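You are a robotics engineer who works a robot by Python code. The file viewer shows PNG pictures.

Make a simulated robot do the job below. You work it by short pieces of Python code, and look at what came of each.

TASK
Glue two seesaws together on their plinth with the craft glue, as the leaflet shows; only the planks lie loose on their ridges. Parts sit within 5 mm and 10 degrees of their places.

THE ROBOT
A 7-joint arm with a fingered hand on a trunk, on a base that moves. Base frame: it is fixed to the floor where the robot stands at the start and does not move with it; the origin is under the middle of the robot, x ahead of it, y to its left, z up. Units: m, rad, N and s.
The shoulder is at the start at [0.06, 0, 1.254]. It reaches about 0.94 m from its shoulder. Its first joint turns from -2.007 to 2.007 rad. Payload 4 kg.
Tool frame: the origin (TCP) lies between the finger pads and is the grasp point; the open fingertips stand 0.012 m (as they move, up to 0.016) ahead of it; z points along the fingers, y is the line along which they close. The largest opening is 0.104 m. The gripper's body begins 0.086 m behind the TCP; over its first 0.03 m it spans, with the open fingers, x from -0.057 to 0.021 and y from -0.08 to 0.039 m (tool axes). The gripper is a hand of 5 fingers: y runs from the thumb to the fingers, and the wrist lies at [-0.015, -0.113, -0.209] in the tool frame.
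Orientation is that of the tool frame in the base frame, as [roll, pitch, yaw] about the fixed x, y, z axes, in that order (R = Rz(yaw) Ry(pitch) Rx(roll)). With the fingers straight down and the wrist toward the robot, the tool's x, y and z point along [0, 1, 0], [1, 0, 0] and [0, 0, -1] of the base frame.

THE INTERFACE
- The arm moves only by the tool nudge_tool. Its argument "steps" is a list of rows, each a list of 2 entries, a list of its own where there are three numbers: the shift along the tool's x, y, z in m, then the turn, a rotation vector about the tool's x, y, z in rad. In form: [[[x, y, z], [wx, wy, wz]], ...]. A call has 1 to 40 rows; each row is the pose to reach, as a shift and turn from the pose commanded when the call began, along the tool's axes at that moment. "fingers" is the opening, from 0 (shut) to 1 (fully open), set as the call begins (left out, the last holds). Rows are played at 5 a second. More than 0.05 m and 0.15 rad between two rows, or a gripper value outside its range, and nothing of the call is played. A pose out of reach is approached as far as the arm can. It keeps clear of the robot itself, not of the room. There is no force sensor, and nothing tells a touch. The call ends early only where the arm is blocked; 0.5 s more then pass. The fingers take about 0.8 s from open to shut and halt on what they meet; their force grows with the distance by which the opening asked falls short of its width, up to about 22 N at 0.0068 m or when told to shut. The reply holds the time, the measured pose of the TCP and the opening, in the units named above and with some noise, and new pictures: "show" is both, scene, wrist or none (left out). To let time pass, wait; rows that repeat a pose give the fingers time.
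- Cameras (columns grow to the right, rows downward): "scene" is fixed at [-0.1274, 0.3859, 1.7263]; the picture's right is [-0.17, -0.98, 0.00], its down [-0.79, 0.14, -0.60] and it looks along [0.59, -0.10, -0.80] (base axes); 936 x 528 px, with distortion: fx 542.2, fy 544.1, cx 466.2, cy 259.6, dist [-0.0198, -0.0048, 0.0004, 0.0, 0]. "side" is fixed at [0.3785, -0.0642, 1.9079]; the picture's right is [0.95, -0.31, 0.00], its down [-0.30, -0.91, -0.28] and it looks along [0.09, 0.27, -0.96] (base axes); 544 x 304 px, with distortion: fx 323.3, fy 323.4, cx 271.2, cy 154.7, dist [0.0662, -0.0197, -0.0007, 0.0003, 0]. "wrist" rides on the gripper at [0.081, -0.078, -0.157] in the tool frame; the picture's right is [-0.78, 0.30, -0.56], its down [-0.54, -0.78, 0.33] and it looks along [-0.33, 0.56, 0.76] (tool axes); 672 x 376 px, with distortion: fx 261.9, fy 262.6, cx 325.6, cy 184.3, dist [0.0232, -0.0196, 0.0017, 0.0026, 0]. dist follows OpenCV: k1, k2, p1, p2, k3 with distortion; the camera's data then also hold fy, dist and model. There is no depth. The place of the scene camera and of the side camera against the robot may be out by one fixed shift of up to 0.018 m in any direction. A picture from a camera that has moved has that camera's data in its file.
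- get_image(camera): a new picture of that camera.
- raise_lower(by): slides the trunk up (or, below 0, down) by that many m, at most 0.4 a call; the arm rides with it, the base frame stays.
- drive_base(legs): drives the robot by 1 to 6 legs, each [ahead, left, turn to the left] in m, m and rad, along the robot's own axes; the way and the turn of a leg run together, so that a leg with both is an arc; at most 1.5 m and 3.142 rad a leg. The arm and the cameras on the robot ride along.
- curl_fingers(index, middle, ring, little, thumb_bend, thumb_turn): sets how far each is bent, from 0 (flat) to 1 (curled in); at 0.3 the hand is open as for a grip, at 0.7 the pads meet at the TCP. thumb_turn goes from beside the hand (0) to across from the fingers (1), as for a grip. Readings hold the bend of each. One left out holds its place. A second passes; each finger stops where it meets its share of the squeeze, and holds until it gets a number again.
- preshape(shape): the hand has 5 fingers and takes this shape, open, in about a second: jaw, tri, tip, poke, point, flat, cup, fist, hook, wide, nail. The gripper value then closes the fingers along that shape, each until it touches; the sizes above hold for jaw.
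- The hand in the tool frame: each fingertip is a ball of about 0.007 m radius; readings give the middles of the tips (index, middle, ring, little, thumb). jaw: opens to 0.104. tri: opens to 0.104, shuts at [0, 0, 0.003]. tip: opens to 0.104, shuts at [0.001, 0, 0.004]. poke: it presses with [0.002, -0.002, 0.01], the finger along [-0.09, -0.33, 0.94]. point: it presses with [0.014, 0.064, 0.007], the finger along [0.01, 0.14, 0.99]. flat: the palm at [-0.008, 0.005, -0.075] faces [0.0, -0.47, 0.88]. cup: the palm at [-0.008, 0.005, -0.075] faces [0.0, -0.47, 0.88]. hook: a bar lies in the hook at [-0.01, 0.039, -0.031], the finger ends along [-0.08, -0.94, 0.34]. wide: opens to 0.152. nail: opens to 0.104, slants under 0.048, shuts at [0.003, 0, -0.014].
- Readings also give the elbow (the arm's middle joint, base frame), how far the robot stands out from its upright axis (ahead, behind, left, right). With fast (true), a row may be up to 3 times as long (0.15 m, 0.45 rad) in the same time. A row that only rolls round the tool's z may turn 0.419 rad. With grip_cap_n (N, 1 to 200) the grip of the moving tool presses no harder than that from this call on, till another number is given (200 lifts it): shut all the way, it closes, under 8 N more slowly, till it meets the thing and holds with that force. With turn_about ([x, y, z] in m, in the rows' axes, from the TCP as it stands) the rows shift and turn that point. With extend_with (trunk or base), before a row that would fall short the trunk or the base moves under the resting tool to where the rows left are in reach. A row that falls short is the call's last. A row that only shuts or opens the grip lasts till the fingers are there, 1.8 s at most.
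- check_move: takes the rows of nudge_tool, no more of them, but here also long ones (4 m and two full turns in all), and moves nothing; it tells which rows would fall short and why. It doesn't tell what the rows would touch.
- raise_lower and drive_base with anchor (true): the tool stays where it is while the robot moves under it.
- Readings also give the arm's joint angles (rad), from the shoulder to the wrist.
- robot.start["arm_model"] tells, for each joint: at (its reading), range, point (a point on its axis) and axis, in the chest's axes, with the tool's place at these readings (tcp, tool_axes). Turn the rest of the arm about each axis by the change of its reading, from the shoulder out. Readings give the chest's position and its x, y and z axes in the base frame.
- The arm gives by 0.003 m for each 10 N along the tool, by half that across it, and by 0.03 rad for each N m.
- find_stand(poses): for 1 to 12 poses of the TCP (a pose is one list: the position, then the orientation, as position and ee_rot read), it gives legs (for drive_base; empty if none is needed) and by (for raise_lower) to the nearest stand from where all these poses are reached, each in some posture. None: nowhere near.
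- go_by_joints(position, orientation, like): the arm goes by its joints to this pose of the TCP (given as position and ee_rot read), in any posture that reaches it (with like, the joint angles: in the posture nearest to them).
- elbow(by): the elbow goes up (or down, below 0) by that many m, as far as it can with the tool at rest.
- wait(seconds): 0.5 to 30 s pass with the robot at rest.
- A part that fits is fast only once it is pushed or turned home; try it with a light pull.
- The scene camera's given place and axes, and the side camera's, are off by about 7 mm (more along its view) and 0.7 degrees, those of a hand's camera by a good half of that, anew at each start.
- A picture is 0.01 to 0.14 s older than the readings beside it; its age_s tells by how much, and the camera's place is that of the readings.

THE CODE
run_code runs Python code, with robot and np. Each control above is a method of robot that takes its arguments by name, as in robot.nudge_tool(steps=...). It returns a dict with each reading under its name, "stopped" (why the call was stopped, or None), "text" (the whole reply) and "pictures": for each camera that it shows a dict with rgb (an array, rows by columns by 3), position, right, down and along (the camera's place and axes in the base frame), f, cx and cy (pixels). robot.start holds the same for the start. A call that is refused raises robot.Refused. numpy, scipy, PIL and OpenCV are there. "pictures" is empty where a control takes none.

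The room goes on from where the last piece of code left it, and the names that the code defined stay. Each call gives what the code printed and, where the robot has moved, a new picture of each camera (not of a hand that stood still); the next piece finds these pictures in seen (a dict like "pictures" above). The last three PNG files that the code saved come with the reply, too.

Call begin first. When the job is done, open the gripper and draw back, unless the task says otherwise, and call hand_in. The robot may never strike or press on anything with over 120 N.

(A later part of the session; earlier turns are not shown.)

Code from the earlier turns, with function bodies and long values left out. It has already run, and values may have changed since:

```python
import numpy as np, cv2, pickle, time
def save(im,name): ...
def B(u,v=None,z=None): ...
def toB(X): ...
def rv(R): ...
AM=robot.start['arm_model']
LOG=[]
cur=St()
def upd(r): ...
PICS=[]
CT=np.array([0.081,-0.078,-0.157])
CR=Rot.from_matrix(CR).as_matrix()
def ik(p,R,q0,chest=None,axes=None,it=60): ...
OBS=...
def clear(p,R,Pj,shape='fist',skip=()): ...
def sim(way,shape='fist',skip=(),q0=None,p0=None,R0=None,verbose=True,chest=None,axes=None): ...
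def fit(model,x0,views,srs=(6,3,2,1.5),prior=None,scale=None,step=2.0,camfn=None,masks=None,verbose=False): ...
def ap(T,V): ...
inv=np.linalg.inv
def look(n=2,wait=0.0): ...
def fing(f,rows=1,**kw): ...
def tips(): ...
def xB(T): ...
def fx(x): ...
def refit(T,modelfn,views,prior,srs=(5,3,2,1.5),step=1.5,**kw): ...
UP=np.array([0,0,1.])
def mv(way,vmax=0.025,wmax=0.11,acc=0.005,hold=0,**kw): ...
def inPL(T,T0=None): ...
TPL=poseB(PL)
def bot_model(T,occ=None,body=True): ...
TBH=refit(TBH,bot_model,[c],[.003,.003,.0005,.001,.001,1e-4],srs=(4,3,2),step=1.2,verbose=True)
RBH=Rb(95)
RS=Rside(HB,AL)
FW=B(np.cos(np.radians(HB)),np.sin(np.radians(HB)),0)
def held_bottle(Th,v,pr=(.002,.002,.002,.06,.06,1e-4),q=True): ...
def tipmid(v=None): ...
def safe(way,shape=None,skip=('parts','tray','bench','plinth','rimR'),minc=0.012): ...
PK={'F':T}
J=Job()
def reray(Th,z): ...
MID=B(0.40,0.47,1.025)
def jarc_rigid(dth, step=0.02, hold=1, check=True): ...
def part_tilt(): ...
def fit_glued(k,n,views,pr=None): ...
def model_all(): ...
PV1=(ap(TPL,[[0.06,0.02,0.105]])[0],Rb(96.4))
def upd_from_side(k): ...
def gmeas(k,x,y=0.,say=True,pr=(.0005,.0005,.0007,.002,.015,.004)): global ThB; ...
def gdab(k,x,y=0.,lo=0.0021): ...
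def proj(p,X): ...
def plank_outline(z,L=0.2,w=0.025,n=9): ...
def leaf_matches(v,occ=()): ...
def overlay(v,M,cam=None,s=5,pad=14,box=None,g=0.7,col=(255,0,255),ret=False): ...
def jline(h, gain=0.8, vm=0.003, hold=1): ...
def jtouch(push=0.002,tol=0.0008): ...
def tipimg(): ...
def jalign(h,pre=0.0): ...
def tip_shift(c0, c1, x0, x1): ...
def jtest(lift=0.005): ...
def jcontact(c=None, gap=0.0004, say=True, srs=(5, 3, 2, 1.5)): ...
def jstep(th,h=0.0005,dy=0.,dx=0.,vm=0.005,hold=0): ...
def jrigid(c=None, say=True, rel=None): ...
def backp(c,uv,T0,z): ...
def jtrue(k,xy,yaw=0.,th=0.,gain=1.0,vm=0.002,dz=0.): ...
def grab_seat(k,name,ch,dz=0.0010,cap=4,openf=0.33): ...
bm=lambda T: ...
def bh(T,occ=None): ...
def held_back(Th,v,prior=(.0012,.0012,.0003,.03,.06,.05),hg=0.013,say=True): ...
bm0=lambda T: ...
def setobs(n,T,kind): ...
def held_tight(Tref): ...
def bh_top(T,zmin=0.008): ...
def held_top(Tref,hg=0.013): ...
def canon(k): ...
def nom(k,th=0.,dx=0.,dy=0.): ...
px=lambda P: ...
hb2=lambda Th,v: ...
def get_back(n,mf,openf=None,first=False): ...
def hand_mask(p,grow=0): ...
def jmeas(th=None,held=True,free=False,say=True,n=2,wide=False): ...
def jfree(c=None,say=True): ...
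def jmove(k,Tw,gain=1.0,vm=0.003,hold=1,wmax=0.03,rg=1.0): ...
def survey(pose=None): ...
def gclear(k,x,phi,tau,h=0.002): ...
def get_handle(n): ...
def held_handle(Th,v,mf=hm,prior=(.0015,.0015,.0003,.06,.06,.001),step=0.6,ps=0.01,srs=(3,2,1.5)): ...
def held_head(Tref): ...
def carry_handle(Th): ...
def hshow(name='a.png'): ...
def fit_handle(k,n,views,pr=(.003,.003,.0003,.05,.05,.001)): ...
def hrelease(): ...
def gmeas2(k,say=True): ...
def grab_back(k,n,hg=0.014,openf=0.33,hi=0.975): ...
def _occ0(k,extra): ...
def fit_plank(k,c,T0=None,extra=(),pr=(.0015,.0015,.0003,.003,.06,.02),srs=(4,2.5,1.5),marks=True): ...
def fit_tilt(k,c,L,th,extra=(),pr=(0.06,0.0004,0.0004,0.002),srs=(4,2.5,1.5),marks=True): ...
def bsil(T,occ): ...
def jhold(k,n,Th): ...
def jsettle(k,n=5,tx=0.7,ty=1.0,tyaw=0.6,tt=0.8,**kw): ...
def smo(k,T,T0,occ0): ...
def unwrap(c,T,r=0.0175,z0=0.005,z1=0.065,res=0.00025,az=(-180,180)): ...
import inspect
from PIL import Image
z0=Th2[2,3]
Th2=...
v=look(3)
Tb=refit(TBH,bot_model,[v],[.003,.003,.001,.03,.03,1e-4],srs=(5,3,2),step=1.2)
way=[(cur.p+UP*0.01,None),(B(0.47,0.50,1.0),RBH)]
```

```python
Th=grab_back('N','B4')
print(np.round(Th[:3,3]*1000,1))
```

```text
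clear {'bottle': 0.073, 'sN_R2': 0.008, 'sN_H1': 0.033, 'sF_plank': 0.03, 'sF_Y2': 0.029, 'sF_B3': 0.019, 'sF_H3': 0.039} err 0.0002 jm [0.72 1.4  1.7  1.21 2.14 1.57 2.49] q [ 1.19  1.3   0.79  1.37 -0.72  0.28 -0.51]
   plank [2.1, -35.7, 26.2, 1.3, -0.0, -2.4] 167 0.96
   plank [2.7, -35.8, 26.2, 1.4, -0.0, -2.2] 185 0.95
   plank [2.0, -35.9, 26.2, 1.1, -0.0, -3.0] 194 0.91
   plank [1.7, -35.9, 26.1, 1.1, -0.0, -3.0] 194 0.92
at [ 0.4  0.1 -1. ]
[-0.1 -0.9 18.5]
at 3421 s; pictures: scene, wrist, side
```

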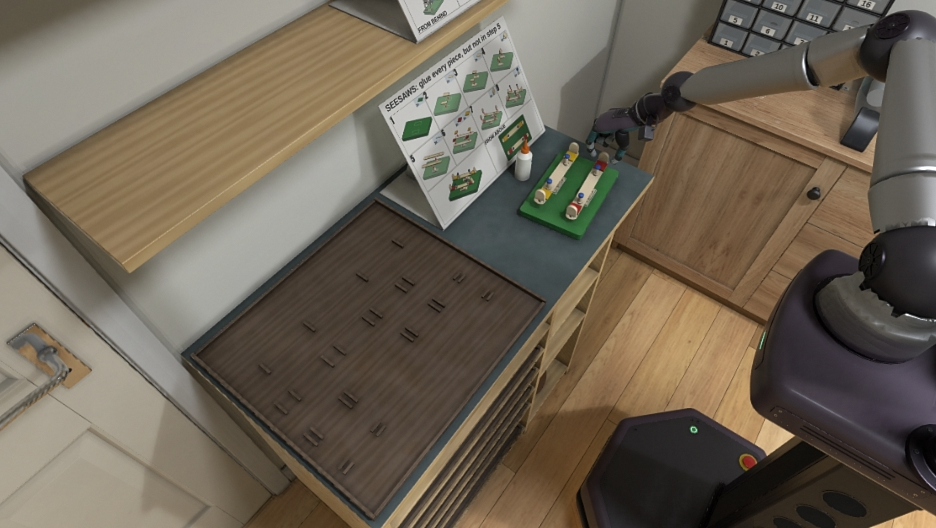

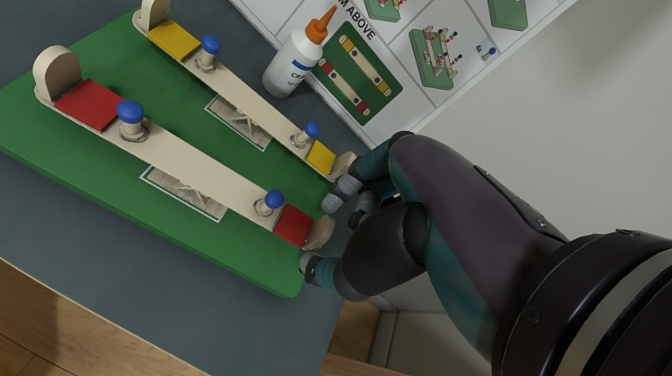

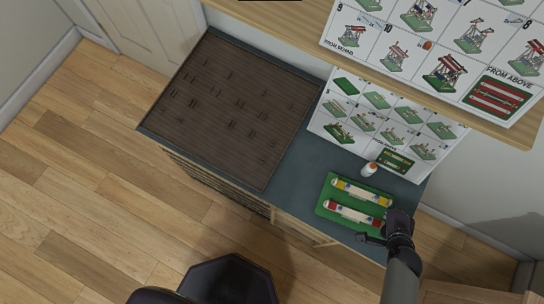

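```python
save(overlay(grab_back.c,model_all(),s=4,box=(20,0,400,290)),'a.png')
fing(0,grip_cap_n=3); print('w',cur.w)
v=look(); Th[1,3]=tipmid(v)[1]
jhold('N','B4',Th); jmeas(); jfree()
print(J.s)
```

```text
w 0.0176
held foot [ 0.7 -0.6 18.5] [ 0.1 -0.5 -0.3] 44 0.18 0.95 tips [-0.1 -0.4  3.3]
   t 3422.6 plank [2.6, -36.4, 26.5, 2.1, -0.1, -2.4] (182, 0.98) part err [-1.0, -0.4, 0.6, -1.1, 0.1, -1.0]
   free: plank [2.9, -36.9, 27.7, 1.8, -0.5, -3.1] 183 0.98 err [-1.4, 0.6, -1.7, -0.8, 0.4, -0.3] tip z 20.4
1.0
at 3425 s; pictures: scene, wrist, side, a.png
```

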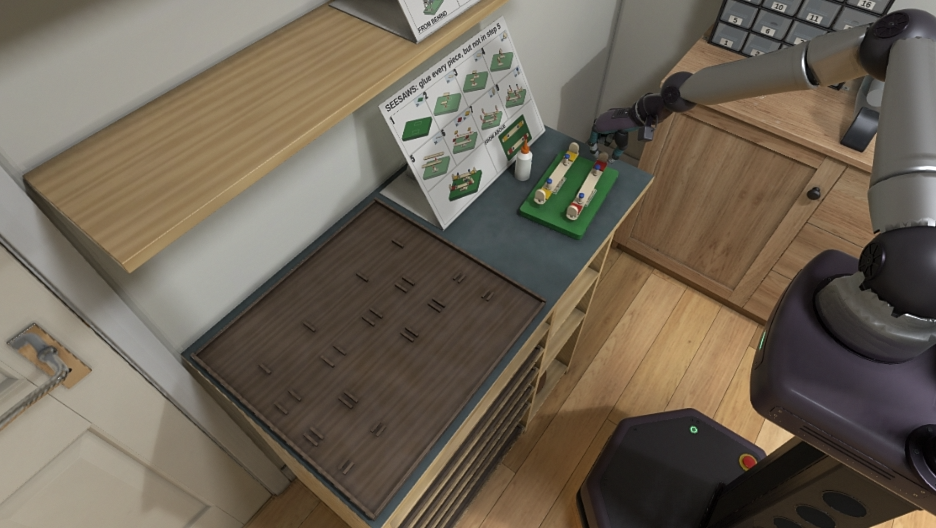

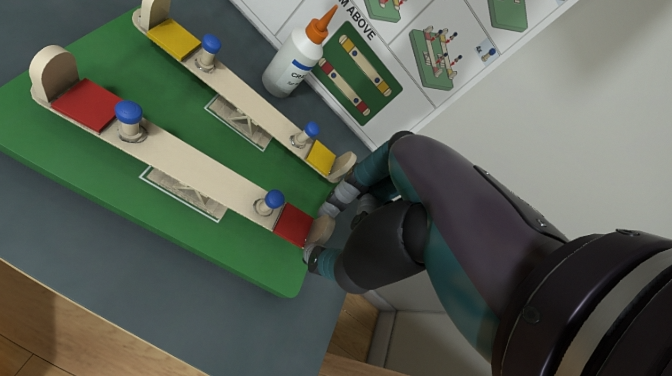

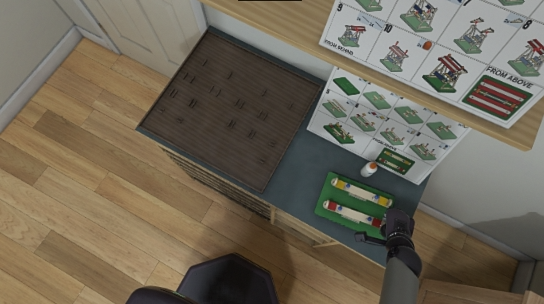

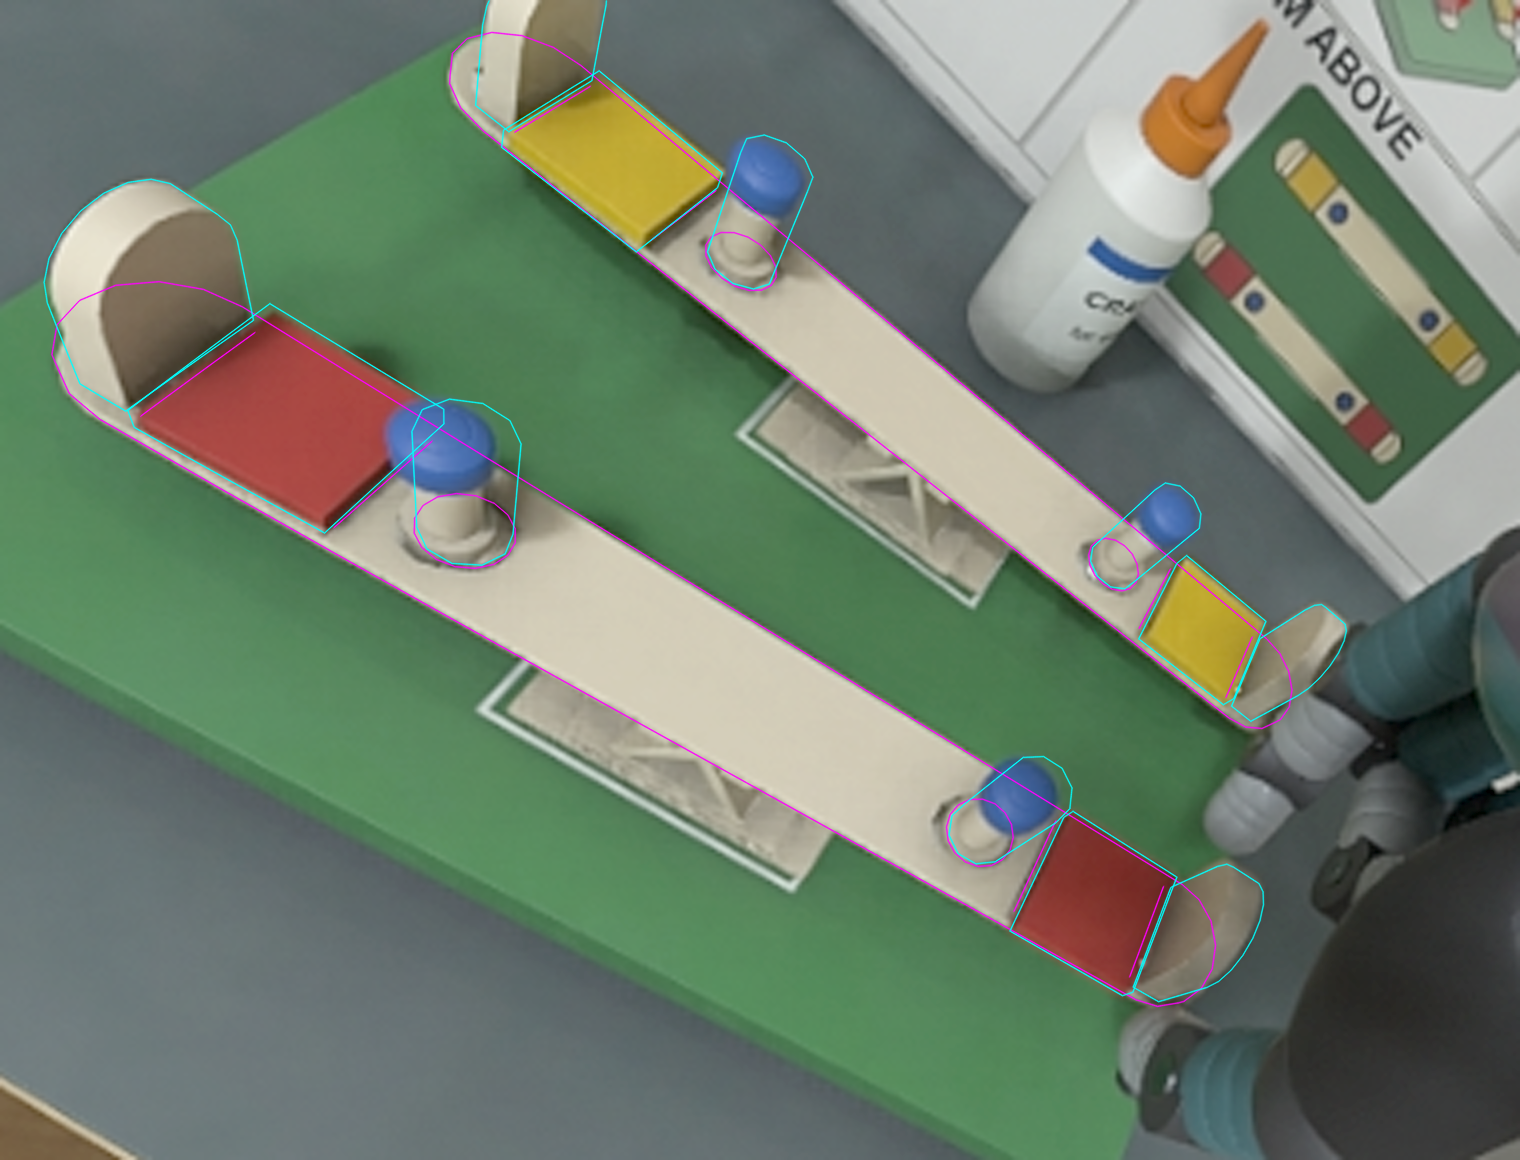

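```python
print(inPL(nom('N',0)))
jmove('N',nom('N',0),gain=0.8,vm=0.002)
jsettle('N',n=4)
```

```text
[2.0, -36.9, 26.1, 0.0, 0.0, 0.0]
clear {'sF_plank': 0.029, 'sF_Y2': 0.028, 'sF_B3': 0.018, 'sF_H3': 0.039} err 0.0 jm [0.75 1.37 1.75 1.29 2.14 1.69 2.47] q [ 1.2   1.34  0.82  1.35 -0.71  0.31 -0.53]
held foot [ 0.  -0.4 18.5] [ 0.1  0.2 -0.1] 46 0.19 0.96 tips [-0.1 -0.4  3.3]
   t 3432.4 plank [2.2, -36.8, 26.5, 1.3, -0.1, 1.6] (194, 0.98) part err [-0.5, -0.4, 0.9, -1.5, 0.1, -1.9]
   free: plank [2.5, -37.3, 27.4, 1.1, -0.4, 1.0] 191 0.99 err [-0.8, 0.4, -1.1, -1.3, 0.5, -1.2] tip z 23.7
clear {'sF_plank': 0.03, 'sF_Y2': 0.028, 'sF_B3': 0.02, 'sF_H3': 0.04} err 0.0 jm [0.76 1.38 1.77 1.29 2.15 1.72 2.49] q [ 1.19  1.33  0.79  1.36 -0.71  0.29 -0.51]
held foot [ 0.  -0.4 18.5] [ 0.1  0.1 -0.1] 46 0.21 0.96 tips [-0.1 -0.4  3.3]
   t 3436.9 plank [2.0, -36.7, 26.4, 0.6, -0.1, 1.7] (190, 0.98) part err [-0.3, -0.5, 1.3, -1.4, 0.3, -2.4]
   free: plank [2.2, -37.1, 27.3, 0.4, -0.4, 1.0] 189 0.98 err [-0.5, 0.3, -0.6, -1.1, 0.6, -1.7] tip z 23.6
clear {'sF_plank': 0.03, 'sF_Y2': 0.028, 'sF_B3': 0.02, 'sF_H3': 0.041} err 0.0002 jm [0.77 1.39 1.78 1.29 2.15 1.73 2.5 ] q [ 1.19  1.32  0.78  1.37 -0.71  0.28 -0.5 ]
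held foot [-0.6  0.1 18.5] [ 0.1  0.3 -0. ] 45 0.14 0.89 tips [-0.1 -0.4  3.3]
   t 3441.2 plank [2.1, -36.8, 26.3, 0.8, -0.1, 1.8] (197, 0.96) part err [0.0, 0.1, 1.1, -1.8, 0.3, -2.8]
   free: plank [2.3, -37.2, 27.1, 0.6, -0.5, 1.2] 196 0.97 err [-0.1, 0.8, -0.6, -1.6, 0.7, -2.2] tip z 23.1
clear {'sF_plank': 0.03, 'sF_Y2': 0.028, 'sF_B3': 0.02, 'sF_H3': 0.04} err 0.0001 jm [0.78 1.4  1.81 1.27 2.15 1.76 2.52] q [ 1.17  1.3   0.76  1.38 -0.71  0.25 -0.48]
held foot [-0.4  0.1 18.5] [0.1 0.3 0. ] 46 0.16 0.87 tips [-0.1 -0.4  3.3]
   t 3445.8 plank [2.1, -36.8, 26.3, 0.3, -0.1, 1.6] (192, 0.98) part err [0.3, 0.2, 1.0, -1.3, 0.3, -3.5]
   free: plank [2.3, -37.2, 27.1, 0.0, -0.6, 0.9] 193 0.99 err [0.2, 1.0, -0.8, -1.1, 0.7, -2.8] tip z 23.5
clear {'sF_plank': 0.03, 'sF_Y2': 0.028, 'sF_B3': 0.02, 'sF_H3': 0.041} err 0.0001 jm [0.79 1.41 1.82 1.27 2.15 1.77 2.53] q [ 1.17  1.29  0.75  1.38 -0.72  0.24 -0.47]
held foot [-0.6  0.  18.5] [ 0.1  0.1 -0. ] 46 0.21 0.87 tips [-0.1 -0.4  3.3]
   t 3450.5 plank [2.2, -36.6, 26.4, 0.5, -0.1, 0.9] (193, 0.98) part err [0.1, -0.2, 1.7, -1.9, 0.3, -3.6]
   free: plank [2.4, -37.0, 27.3, 0.2, -0.5, 0.2] 190 0.98 err [-0.0, 0.6, -0.4, -1.6, 0.7, -2.8] tip z 24.9
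not yet [2.4, -37.0, 27.3, 0.2, -0.5, 0.2]
at 3452 s; pictures: scene, wrist, side
```

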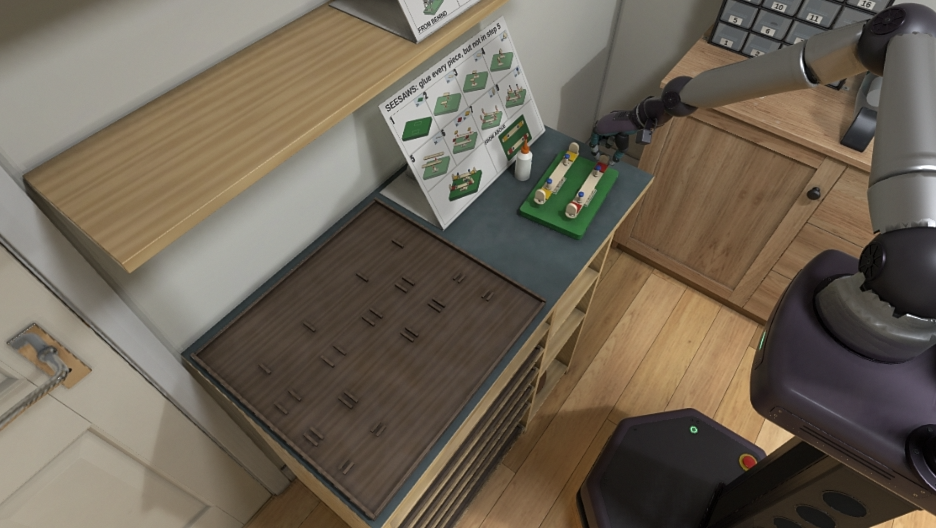

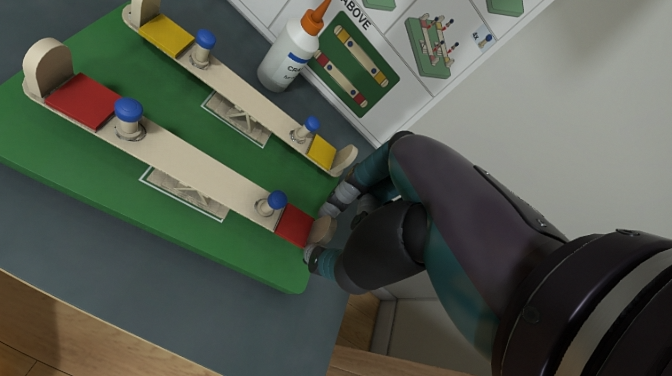

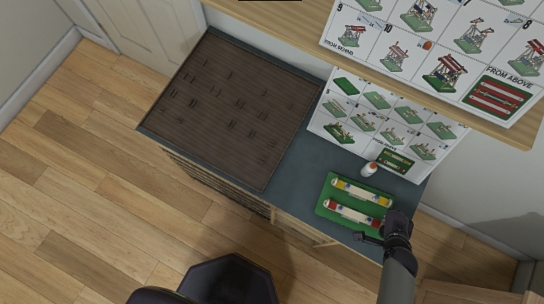

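```python
fing(0.33); c=gmeas2('N'); upd(robot.wait(seconds=2)); c=gmeas2('N')
save(overlay(c,model_all(),s=4,box=(10,0,400,290)),'a.png')
```

```text
plank [0.0, -37.1, 25.9, -0.6, 0.3, -14.0] 214 0.92
   plank [0.3, -36.6, 26.0, -0.7, 0.3, -13.8] 197 0.96
at 3458 s; pictures: scene, wrist, side, a.png
```

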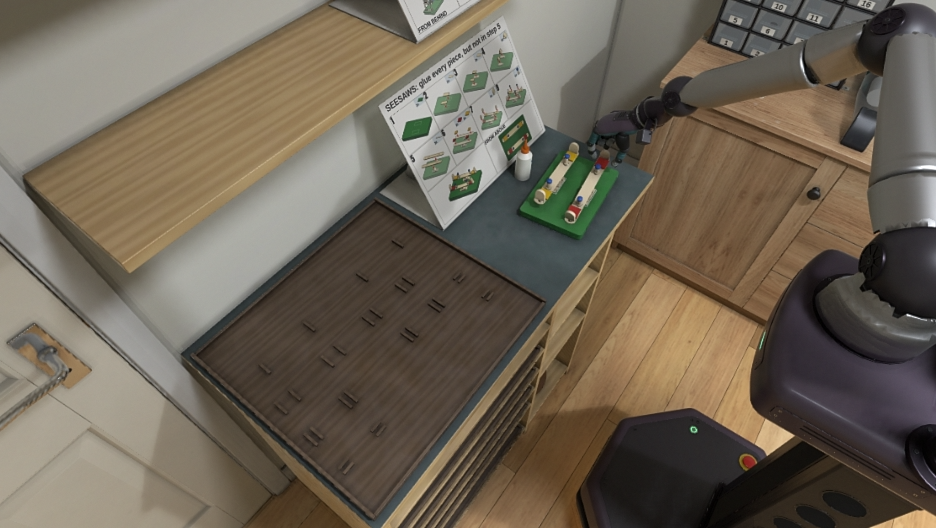

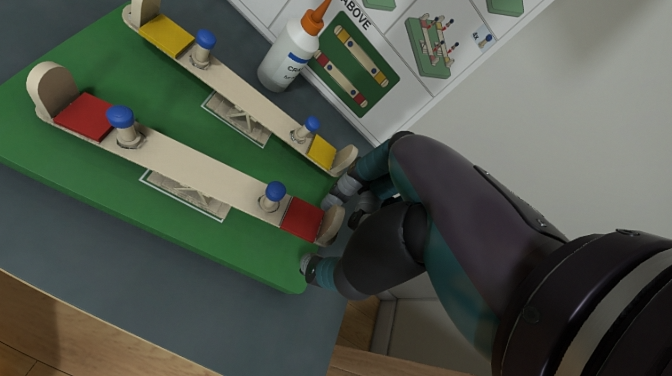

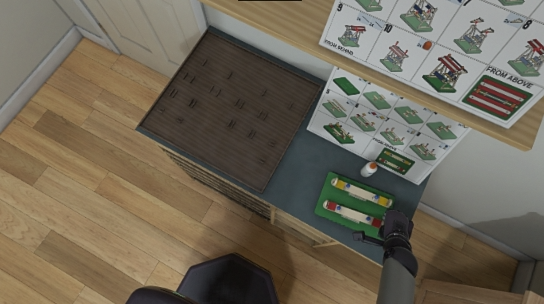

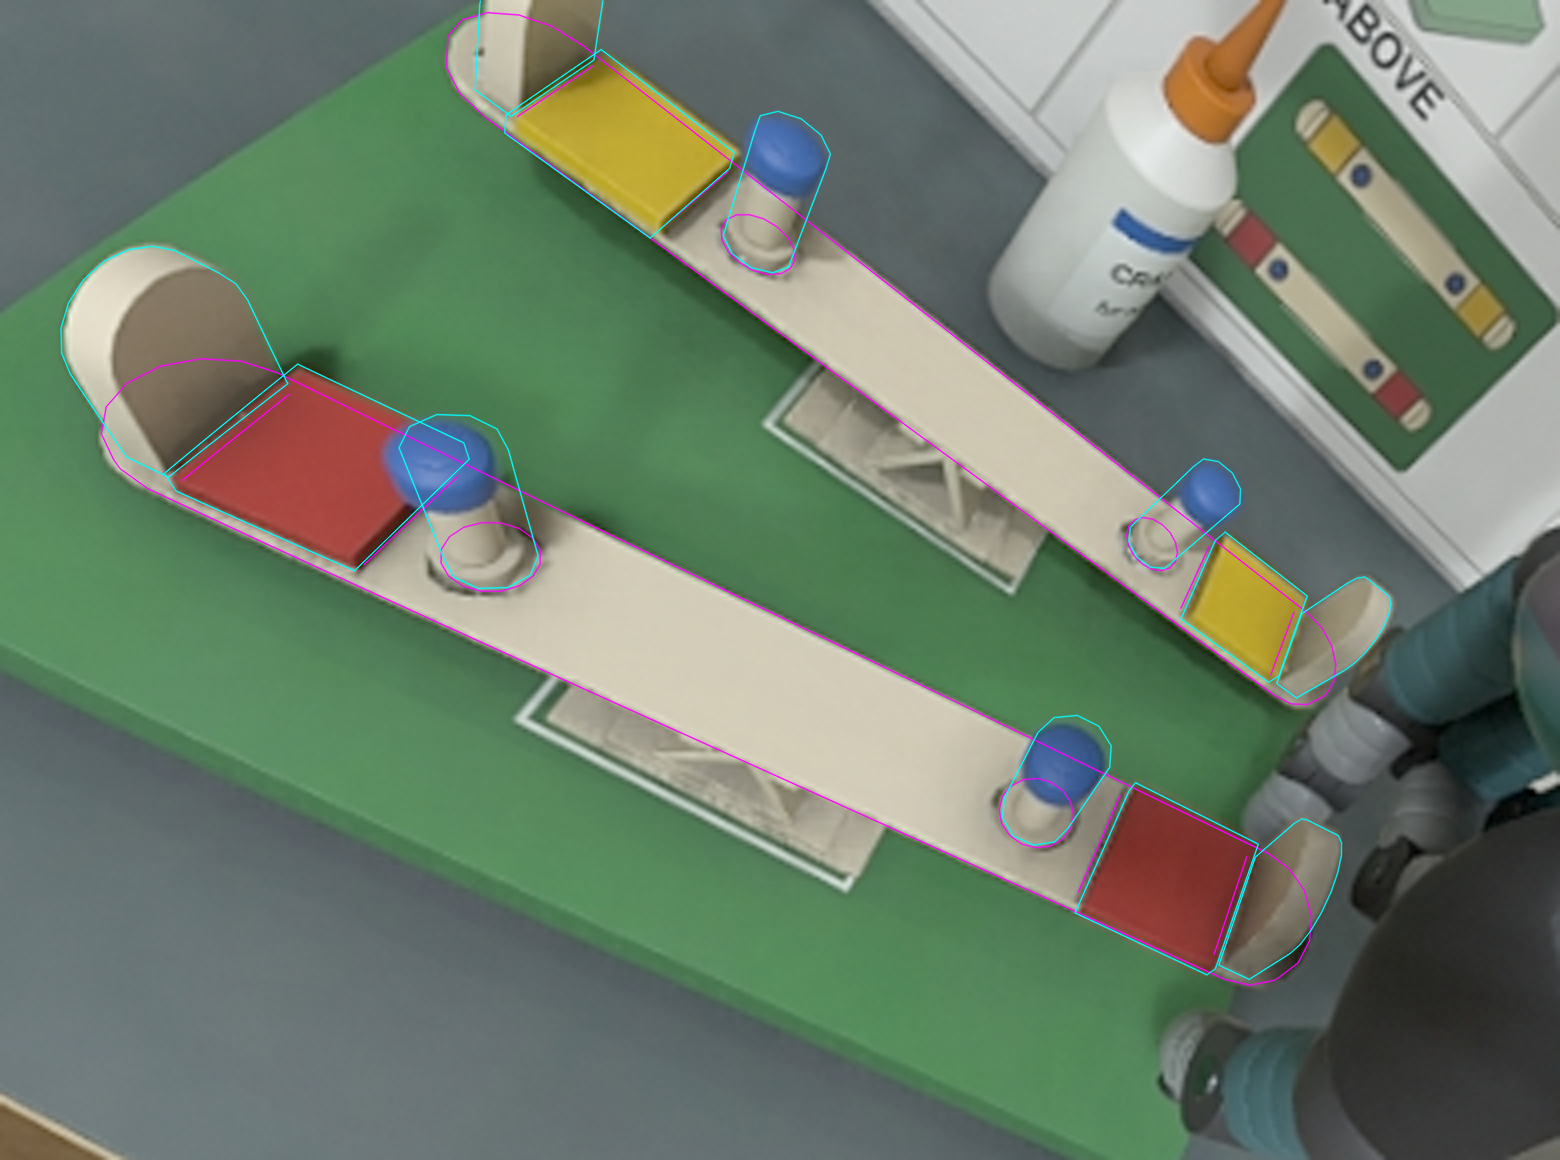

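```python
c=gmeas2('N')
print('tips in plank frame',np.round(ap(inv(PK['N'])@c['T'],tips()[:2])*1000,1))
mv([(cur.p+UP*0.012,None,0.004),(cur.p+UP*0.07,None,0.012)])
c=gmeas2('N')
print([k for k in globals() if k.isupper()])
print(RS, toB(MID), FW)
```

```text
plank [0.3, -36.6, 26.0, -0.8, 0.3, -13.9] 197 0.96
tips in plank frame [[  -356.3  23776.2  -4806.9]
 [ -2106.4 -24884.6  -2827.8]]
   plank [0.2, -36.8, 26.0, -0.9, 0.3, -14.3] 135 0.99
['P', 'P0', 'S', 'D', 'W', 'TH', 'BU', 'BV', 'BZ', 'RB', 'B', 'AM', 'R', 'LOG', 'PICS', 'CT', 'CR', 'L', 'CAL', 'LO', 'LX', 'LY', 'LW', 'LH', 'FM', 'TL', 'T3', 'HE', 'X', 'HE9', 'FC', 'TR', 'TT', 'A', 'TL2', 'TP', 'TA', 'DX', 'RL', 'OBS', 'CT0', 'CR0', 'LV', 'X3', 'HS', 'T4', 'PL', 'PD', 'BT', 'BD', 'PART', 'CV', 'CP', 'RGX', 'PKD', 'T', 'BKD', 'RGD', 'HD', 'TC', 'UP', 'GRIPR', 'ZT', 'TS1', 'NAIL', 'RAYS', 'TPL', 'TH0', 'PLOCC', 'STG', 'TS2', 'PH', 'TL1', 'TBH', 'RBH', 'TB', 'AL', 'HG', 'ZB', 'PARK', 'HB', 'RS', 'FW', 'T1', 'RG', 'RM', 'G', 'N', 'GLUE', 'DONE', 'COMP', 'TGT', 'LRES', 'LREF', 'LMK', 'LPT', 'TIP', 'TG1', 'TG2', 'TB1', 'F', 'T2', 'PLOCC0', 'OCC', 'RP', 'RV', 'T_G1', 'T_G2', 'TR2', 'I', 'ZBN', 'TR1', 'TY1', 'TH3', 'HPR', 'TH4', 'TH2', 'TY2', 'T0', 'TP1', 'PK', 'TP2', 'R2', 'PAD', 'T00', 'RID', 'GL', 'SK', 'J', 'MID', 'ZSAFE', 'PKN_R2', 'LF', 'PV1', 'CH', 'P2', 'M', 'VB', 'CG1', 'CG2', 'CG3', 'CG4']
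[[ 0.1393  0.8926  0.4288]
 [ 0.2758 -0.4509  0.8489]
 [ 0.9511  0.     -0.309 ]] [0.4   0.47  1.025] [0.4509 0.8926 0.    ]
at 3461 s; pictures: scene, wrist, side
```

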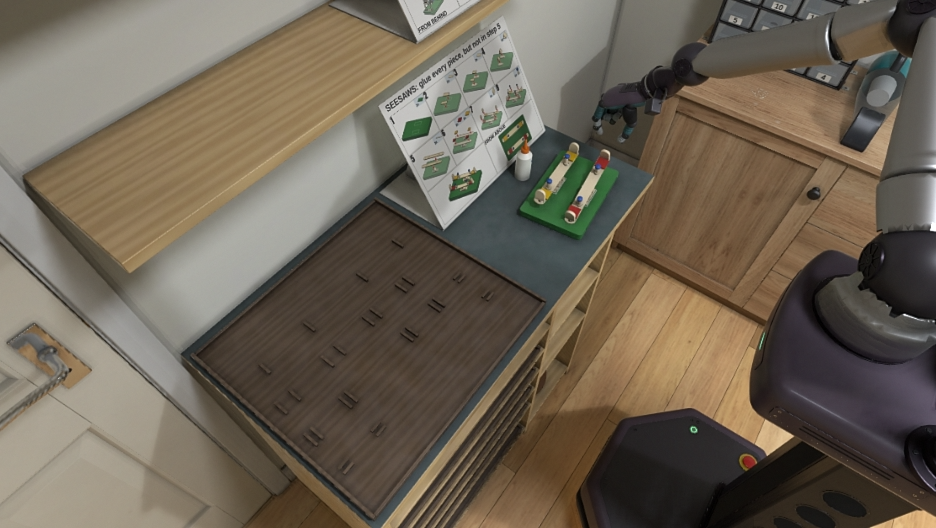

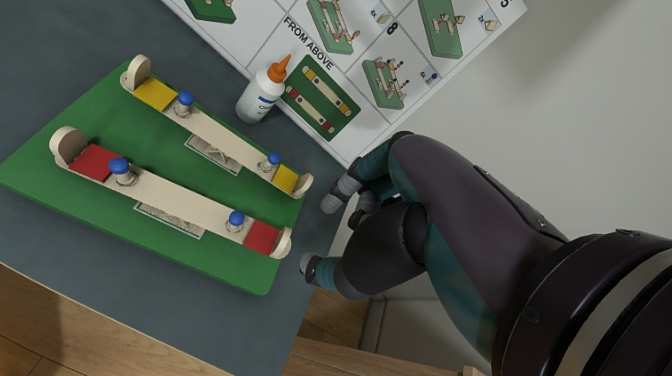

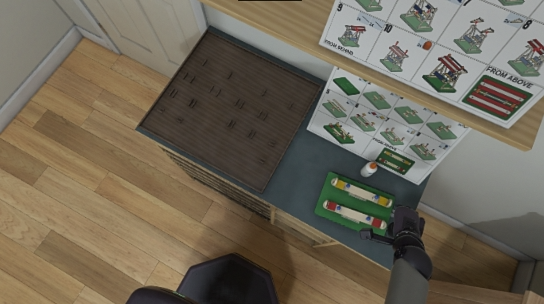

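```python
for n in ['RGD','PKD','RID','BKD','HD','RGX','CT','CR','RG','RM','RP','RV','PAD','TIP','HS']:
    x=globals()[n]; s=str(x); print(n,s[:600])
print(len(LOG),type(PICS), len(PICS))
print(inPL(T_G1),inPL(T_G2))
```

```text
RGD [0.025  0.003  0.02   0.025  0.0018]
PKD [0.2005 0.025  0.058  0.0839 0.046  0.0064]
RID {'N': 'G1', 'F': 'G2'}
BKD [0.0058 0.022  0.028  0.011 ]
HD [0.006  0.003  0.0038 0.018  0.0059 0.0255 0.0038]
RGX [-0.2032  0.4508  0.8262  1.4263 -0.2325  0.5127  0.6837  0.0251  0.003   0.0184  0.0251 -0.0004 -0.0009 -0.0001  0.0001 -0.0001 -0.0004 -0.0001  0.001
  0.     -0.0009  0.0005 -0.0001 -0.0007  0.0001 -0.     -0.     -0.0002  0.0003  0.0006  0.0001 -0.0001  0.     -0.0001  0.0002  0.0004  0.0002  0.0001
 -0.     -0.0001  0.0003 -0.      0.0001  0.0002  0.0006  0.0005  0.0005 -0.0007]
CT [ 0.081 -0.078 -0.157]
CR [[-0.7763 -0.5341 -0.3349]
 [ 0.2947 -0.7771  0.5561]
 [-0.5573  0.333   0.7606]]
RG [[-0.2381  0.0876  0.9673]
 [-0.2832  0.9464 -0.1554]
 [-0.929  -0.311  -0.2005]]
RM [[-0.5649  0.6352  0.5266]
 [ 0.8154  0.5274  0.2385]
 [-0.1262  0.5642 -0.8159]]
RP [[-0.7615  0.6481  0.    ]
 [ 0.6481  0.7615  0.    ]
 [ 0.      0.     -1.    ]]
RV [{'position': array([ 0.6487, -0.0126,  1.0574]), 'right': array([ 0.7807, -0.277 ,  0.5602]), 'down': array([-0.093 , -0.9379, -0.3342]), 'along': array([ 0.618 ,  0.2088, -0.7579]), 'f': 261.9, 'cx': 325.6, 'cy': 184.3, 'fy': 262.6, 'dist': array([ 0.0232, -0.0196,  0.0017,  0.0026,  0.    ]), 'model': 'radial', 'age_s': 0.117, 'rgb': array([[[ 63,  75,  76],
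        [ 63,  76,  76],
        [ 63,  75,  75],
        ...,
        [125, 126, 116],
        [125, 125, 116],
        [125, 125, 116]],

       [[ 63,  75,  76],
        [ 63,  75,  76],
        [ 63,  75,  75],
        ...,
        
PAD [0.0008, -0.0008, 0.0118]
TIP [ 0.0003 -0.0008  0.0035]
HS {('nail', 1.0): {'position': array([0.5626, 0.0166, 1.159 ]), 'right': array([ 0.7594, -0.3389,  0.5553]), 'down': array([-0.1739, -0.9282, -0.3289]), 'along': array([ 0.6269,  0.1532, -0.7638]), 'f': 261.9, 'cx': 325.6, 'cy': 184.3, 'fy': 262.6, 'dist': array([ 0.0232, -0.0196,  0.0017,  0.0026,  0.    ]), 'model': 'radial', 'age_s': 0.118, 'rgb': array([[[75, 66, 55],
        [76, 66, 55],
        [76, 66, 55],
        ...,
        [82, 79, 64],
        [86, 83, 69],
        [87, 84, 70]],

       [[74, 65, 54],
        [76, 66, 55],
        [76, 66, 56],
        ...,
        [87, 83, 69],
 
1430 <class 'list'> 1019
[2.4, -36.4, 4.2, 0.6, -0.0, 0.0] [1.9, 38.4, 4.0, 2.0, 0.1, 0.0]
at 3461 s; pictures: none, as the robot has not moved
```

```python
from scipy.spatial.transform import Rotation as Rot
import cv2
tgt=ap(TPL,[[0.0024,-0.049,0.024]])[0]
def pix(P,pc,Rc):
    q=(np.atleast_2d(P)-pc)@Rc
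    return np.c_[325.6+261.9*q[:,0]/q[:,2],184.3+262.6*q[:,1]/q[:,2]],q[:,2]
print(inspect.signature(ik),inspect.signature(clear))
rng=np.random.default_rng(0); cands=[]
hi0=B(0.47,0.42,1.05)
for it in range(60000):
    d=rng.uniform(0.085,0.13)
    pc=ap(TPL,[[0.0024,-0.049-d,0.024+rng.uniform(-0.001,0.004)]])[0]
    R=Rot.random(random_state=rng).as_matrix(); Rc=R@CR
    uv,z=pix(tgt,pc,Rc)
    if z[0]<0.03 or not(90<uv[0,0]<270 and 80<uv[0,1]<290): continue
    p=pc-R@CT
    if p[2]<0.93: continue
    cands.append((p,R,pc,uv[0],d))
print(len(cands))
res=[]
lo,hi=np.array(AM['range']).T
for p,R,pc,uv,d in cands[:900]:
    if np.linalg.norm(rv(cur.R.T@R))>2.2: continue
    try: m,e,jm,q=sim([(hi0,None),(p+UP*0.08,R),(p,R)],'nail',skip=('parts',),verbose=False)
    except Exception as ex: continue
    if e<0.002 and m>0.02 and jm.min()>0.15: res.append((m,jm.min(),d,uv,p,R,q))
print(len(res))
res.sort(key=lambda r:r[2])
for m,j,d,uv,p,R,q in res[:25]: print(round(m,3),round(j,2),round(d,3),np.round(uv),np.round(toB(p),3),np.round(np.degrees(np.linalg.norm(rv(cur.R.T@R)))),np.round(q,2))
```

```text
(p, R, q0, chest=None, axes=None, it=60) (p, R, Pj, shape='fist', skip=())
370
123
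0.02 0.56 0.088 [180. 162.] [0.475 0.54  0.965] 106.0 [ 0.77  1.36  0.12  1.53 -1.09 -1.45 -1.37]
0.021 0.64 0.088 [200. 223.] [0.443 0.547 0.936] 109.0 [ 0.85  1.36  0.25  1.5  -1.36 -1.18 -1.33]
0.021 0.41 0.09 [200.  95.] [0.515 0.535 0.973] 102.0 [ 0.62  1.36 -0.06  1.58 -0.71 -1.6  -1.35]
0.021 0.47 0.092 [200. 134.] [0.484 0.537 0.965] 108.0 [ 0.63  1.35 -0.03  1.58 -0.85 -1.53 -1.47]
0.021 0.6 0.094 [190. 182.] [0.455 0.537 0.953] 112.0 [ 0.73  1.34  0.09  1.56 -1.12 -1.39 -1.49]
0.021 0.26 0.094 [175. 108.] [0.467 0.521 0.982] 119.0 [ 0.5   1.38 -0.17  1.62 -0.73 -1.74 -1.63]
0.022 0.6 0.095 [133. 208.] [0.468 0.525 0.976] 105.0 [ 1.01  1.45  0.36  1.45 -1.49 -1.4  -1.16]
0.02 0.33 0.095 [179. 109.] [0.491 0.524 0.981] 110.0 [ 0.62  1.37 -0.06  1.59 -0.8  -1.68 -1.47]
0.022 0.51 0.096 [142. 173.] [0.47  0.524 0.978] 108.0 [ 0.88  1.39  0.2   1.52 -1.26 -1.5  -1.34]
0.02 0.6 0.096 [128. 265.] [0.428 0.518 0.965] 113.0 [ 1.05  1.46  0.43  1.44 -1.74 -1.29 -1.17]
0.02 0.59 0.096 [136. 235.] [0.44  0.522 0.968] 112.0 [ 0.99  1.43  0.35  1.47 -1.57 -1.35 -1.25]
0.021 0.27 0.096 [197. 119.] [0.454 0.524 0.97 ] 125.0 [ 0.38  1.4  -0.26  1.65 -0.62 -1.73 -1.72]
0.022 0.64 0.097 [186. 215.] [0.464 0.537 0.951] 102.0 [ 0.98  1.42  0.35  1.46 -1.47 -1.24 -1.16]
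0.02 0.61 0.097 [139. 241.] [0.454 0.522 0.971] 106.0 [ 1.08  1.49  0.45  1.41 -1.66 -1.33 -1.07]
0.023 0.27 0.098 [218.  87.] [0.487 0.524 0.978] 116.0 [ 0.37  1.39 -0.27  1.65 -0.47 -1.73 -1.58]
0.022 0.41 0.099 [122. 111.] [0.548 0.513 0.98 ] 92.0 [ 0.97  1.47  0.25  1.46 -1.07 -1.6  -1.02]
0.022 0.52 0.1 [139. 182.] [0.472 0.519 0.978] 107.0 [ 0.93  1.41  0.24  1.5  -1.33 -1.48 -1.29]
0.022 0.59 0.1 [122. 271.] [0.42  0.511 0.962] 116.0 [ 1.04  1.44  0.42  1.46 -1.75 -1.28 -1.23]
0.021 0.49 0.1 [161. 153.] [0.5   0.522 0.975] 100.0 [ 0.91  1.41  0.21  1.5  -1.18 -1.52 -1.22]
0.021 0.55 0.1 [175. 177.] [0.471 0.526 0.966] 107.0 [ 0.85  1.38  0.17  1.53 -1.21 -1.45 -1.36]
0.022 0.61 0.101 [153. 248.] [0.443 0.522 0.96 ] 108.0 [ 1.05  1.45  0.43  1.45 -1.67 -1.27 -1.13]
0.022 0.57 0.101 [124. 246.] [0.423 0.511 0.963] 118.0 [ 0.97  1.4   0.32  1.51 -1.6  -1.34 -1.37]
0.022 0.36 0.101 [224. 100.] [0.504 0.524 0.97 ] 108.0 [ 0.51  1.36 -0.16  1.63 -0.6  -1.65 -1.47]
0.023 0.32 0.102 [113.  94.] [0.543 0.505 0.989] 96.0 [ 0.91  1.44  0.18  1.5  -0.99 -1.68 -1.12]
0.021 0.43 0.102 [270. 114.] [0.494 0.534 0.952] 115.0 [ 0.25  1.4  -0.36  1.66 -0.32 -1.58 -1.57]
at 3461 s; pictures: none, as the robot has not moved
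```

```python
sel=[r for r in res if abs(r[3][0]-161)<1 and abs(r[3][1]-153)<1][0]
_,_,d,uv,pS,RSV,q=sel
pS=pS+UP*0.001
way=[(cur.p+UP*0.04,None),(hi0,None),(pS+UP*0.08,RSV),(pS+UP*0.03,RSV,0.015)]
safe(way+[(pS,RSV)],'nail',skip=('parts',),minc=0.015)
mv(way,vmax=0.028,wmax=0.13)
v=look(2); print(toB(v['position']))
```

```text
clear {'bench': 0.022, 'plinth': 0.049, 'sF_B3': 0.079, 'sF_H3': 0.078, 'sN_plank': 0.059, 'sN_R2': 0.055, 'sN_B4': 0.037, 'sN_H1': 0.036, 'sN_H2': 0.077} err 0.0002 jm [0.68 0.95 1.7  0.6  1.69 0.49 1.78] q [ 0.91  1.41  0.21  1.5  -1.17 -1.52 -1.22]
[0.5027 0.3607 0.8953]
at 3468 s; pictures: scene, wrist, side
```

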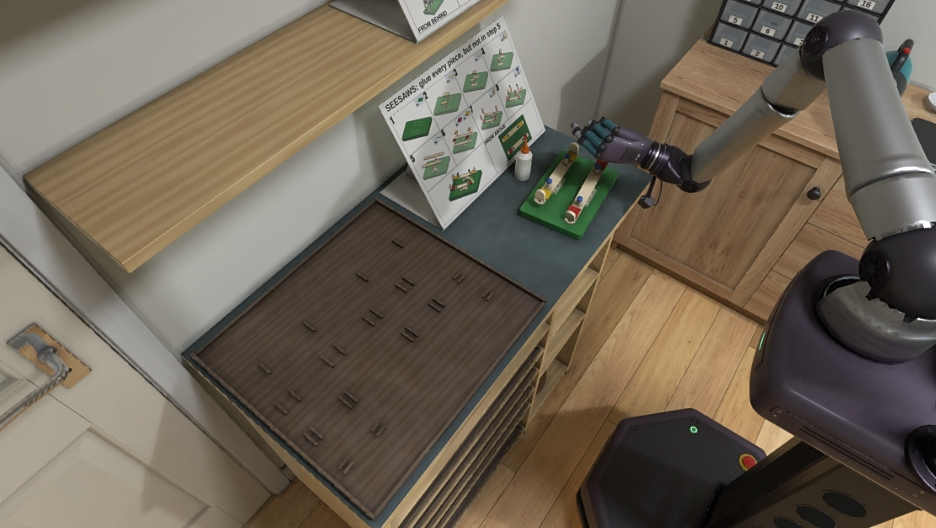

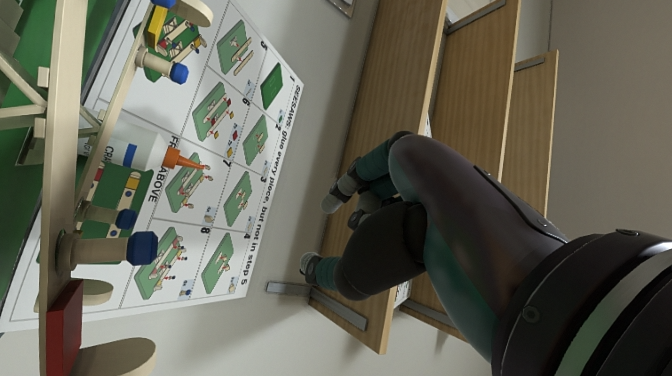

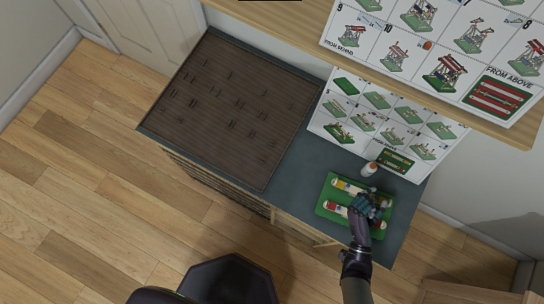

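```python
mv([(pS,RSV,0.01)]); v=look(4)
def rect(v,y0,xr=(-0.05,0.05),zr=(-0.004,0.06),s=14000,grid=True,g=0.8,name='a.png'):
    xs=np.arange(xr[0],xr[1],1/s); zs=np.arange(zr[1],zr[0],-1/s); X,Z=np.meshgrid(xs,zs)
    Pw=ap(TPL,np.c_[X.ravel(),np.full(X.size,y0),Z.ravel()]); Rc=np.c_[v['right'],v['down'],v['along']]
    q=(Pw-v['position'])@Rc; x=q[:,0]/q[:,2]; y=q[:,1]/q[:,2]; k1,k2,p1,p2,k3=v['dist']; r2=x*x+y*y; f=1+k1*r2+k2*r2*r2
    xd=x*f+2*p1*x*y+p2*(r2+2*x*x); yd=y*f+p1*(r2+2*y*y)+2*p2*x*y
    mx=(v['cx']+v['f']*xd).reshape(X.shape).astype(np.float32); my=(v['cy']+v['fy']*yd).reshape(X.shape).astype(np.float32)
    im=cv2.remap(np.asarray(v['rgb'],np.float32),mx,my,cv2.INTER_CUBIC); im=(255*np.clip(im/255,0,1)**g).astype(np.uint8).copy()
    if grid:
        for xx in np.arange(np.ceil(xr[0]*200)/200,xr[1],0.005):
            c_=int((xx-xr[0])*s); cv2.line(im,(c_,0),(c_,14),(255,0,255),1); cv2.putText(im,'%d'%round(xx*1000),(c_-8,28),0,0.4,(255,0,255),1)
        for zz in np.arange(np.ceil(zr[0]*200)/200,zr[1],0.005):
            r_=int((zr[1]-zz)*s); cv2.line(im,(0,r_),(14,r_),(255,0,255),1); cv2.putText(im,'%d'%round(zz*1000),(16,r_+4),0,0.4,(255,0,255),1)
    if name: Image.fromarray(im).save(name)
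    return im
rect(v,-0.049); vS1=v
print(np.round(ap(inv(TPL),[v['position']])*1000,1))
```

```text
[[   6.3 -151.4   24.1]]
at 3469 s; pictures: scene, wrist, side, a.png
```

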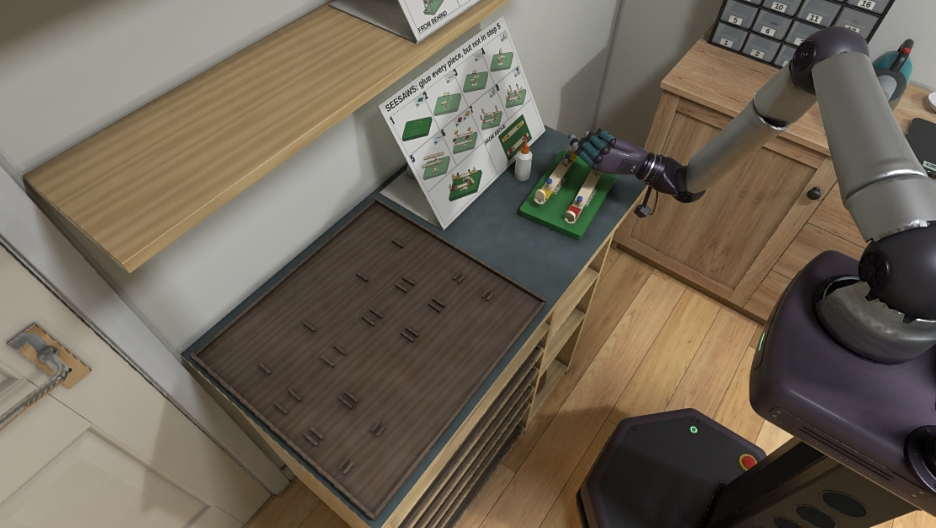

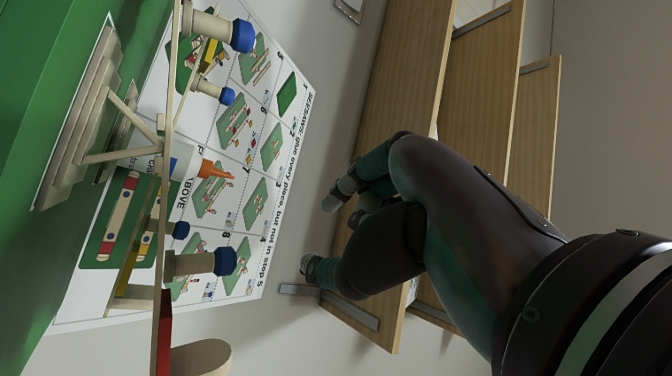

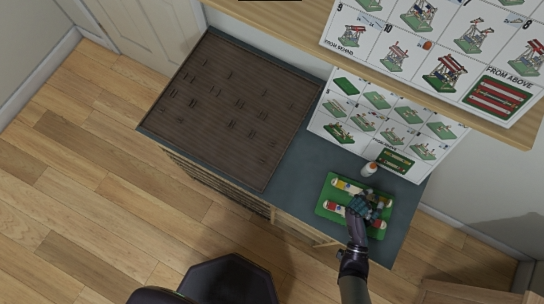

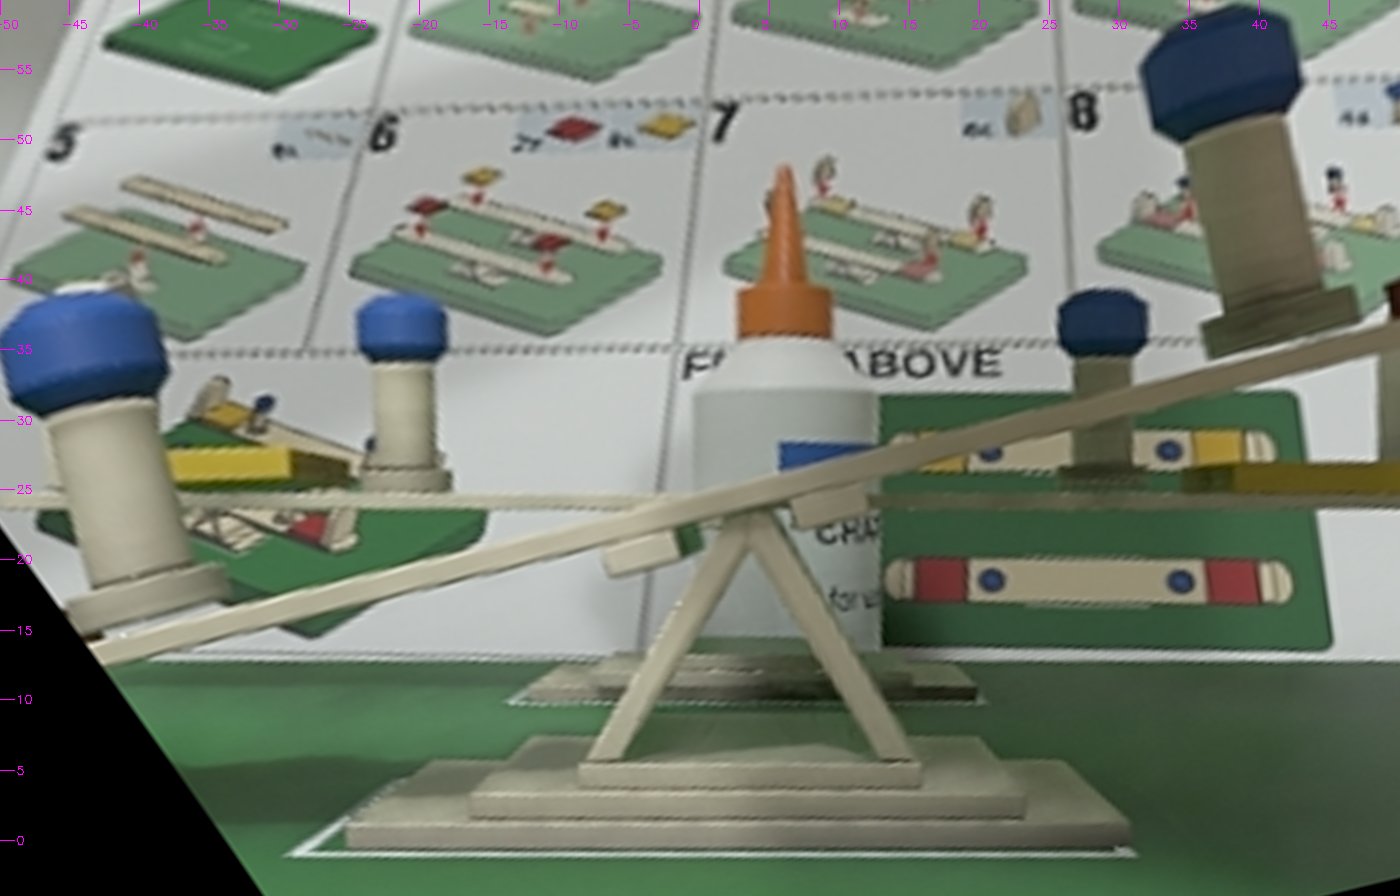

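```python
a=rect(v,-0.049,(-0.012,0.018),(0.014,0.032),s=40000,name='a.png')
b=rect(v,-0.043,(-0.055,-0.025),(0.005,0.025),s=26000,name=None); c_=rect(v,-0.043,(0.03,0.06),(0.028,0.048),s=26000,name=None)
Image.fromarray(np.hstack([b[:, :780],c_[:, :780]])).save('b.png')
rect(v,0.026,(-0.10,0.11),(0.005,0.06),s=8000,name='c.png');
```

```text
at 3469 s; pictures: a.png, b.png, c.png
```

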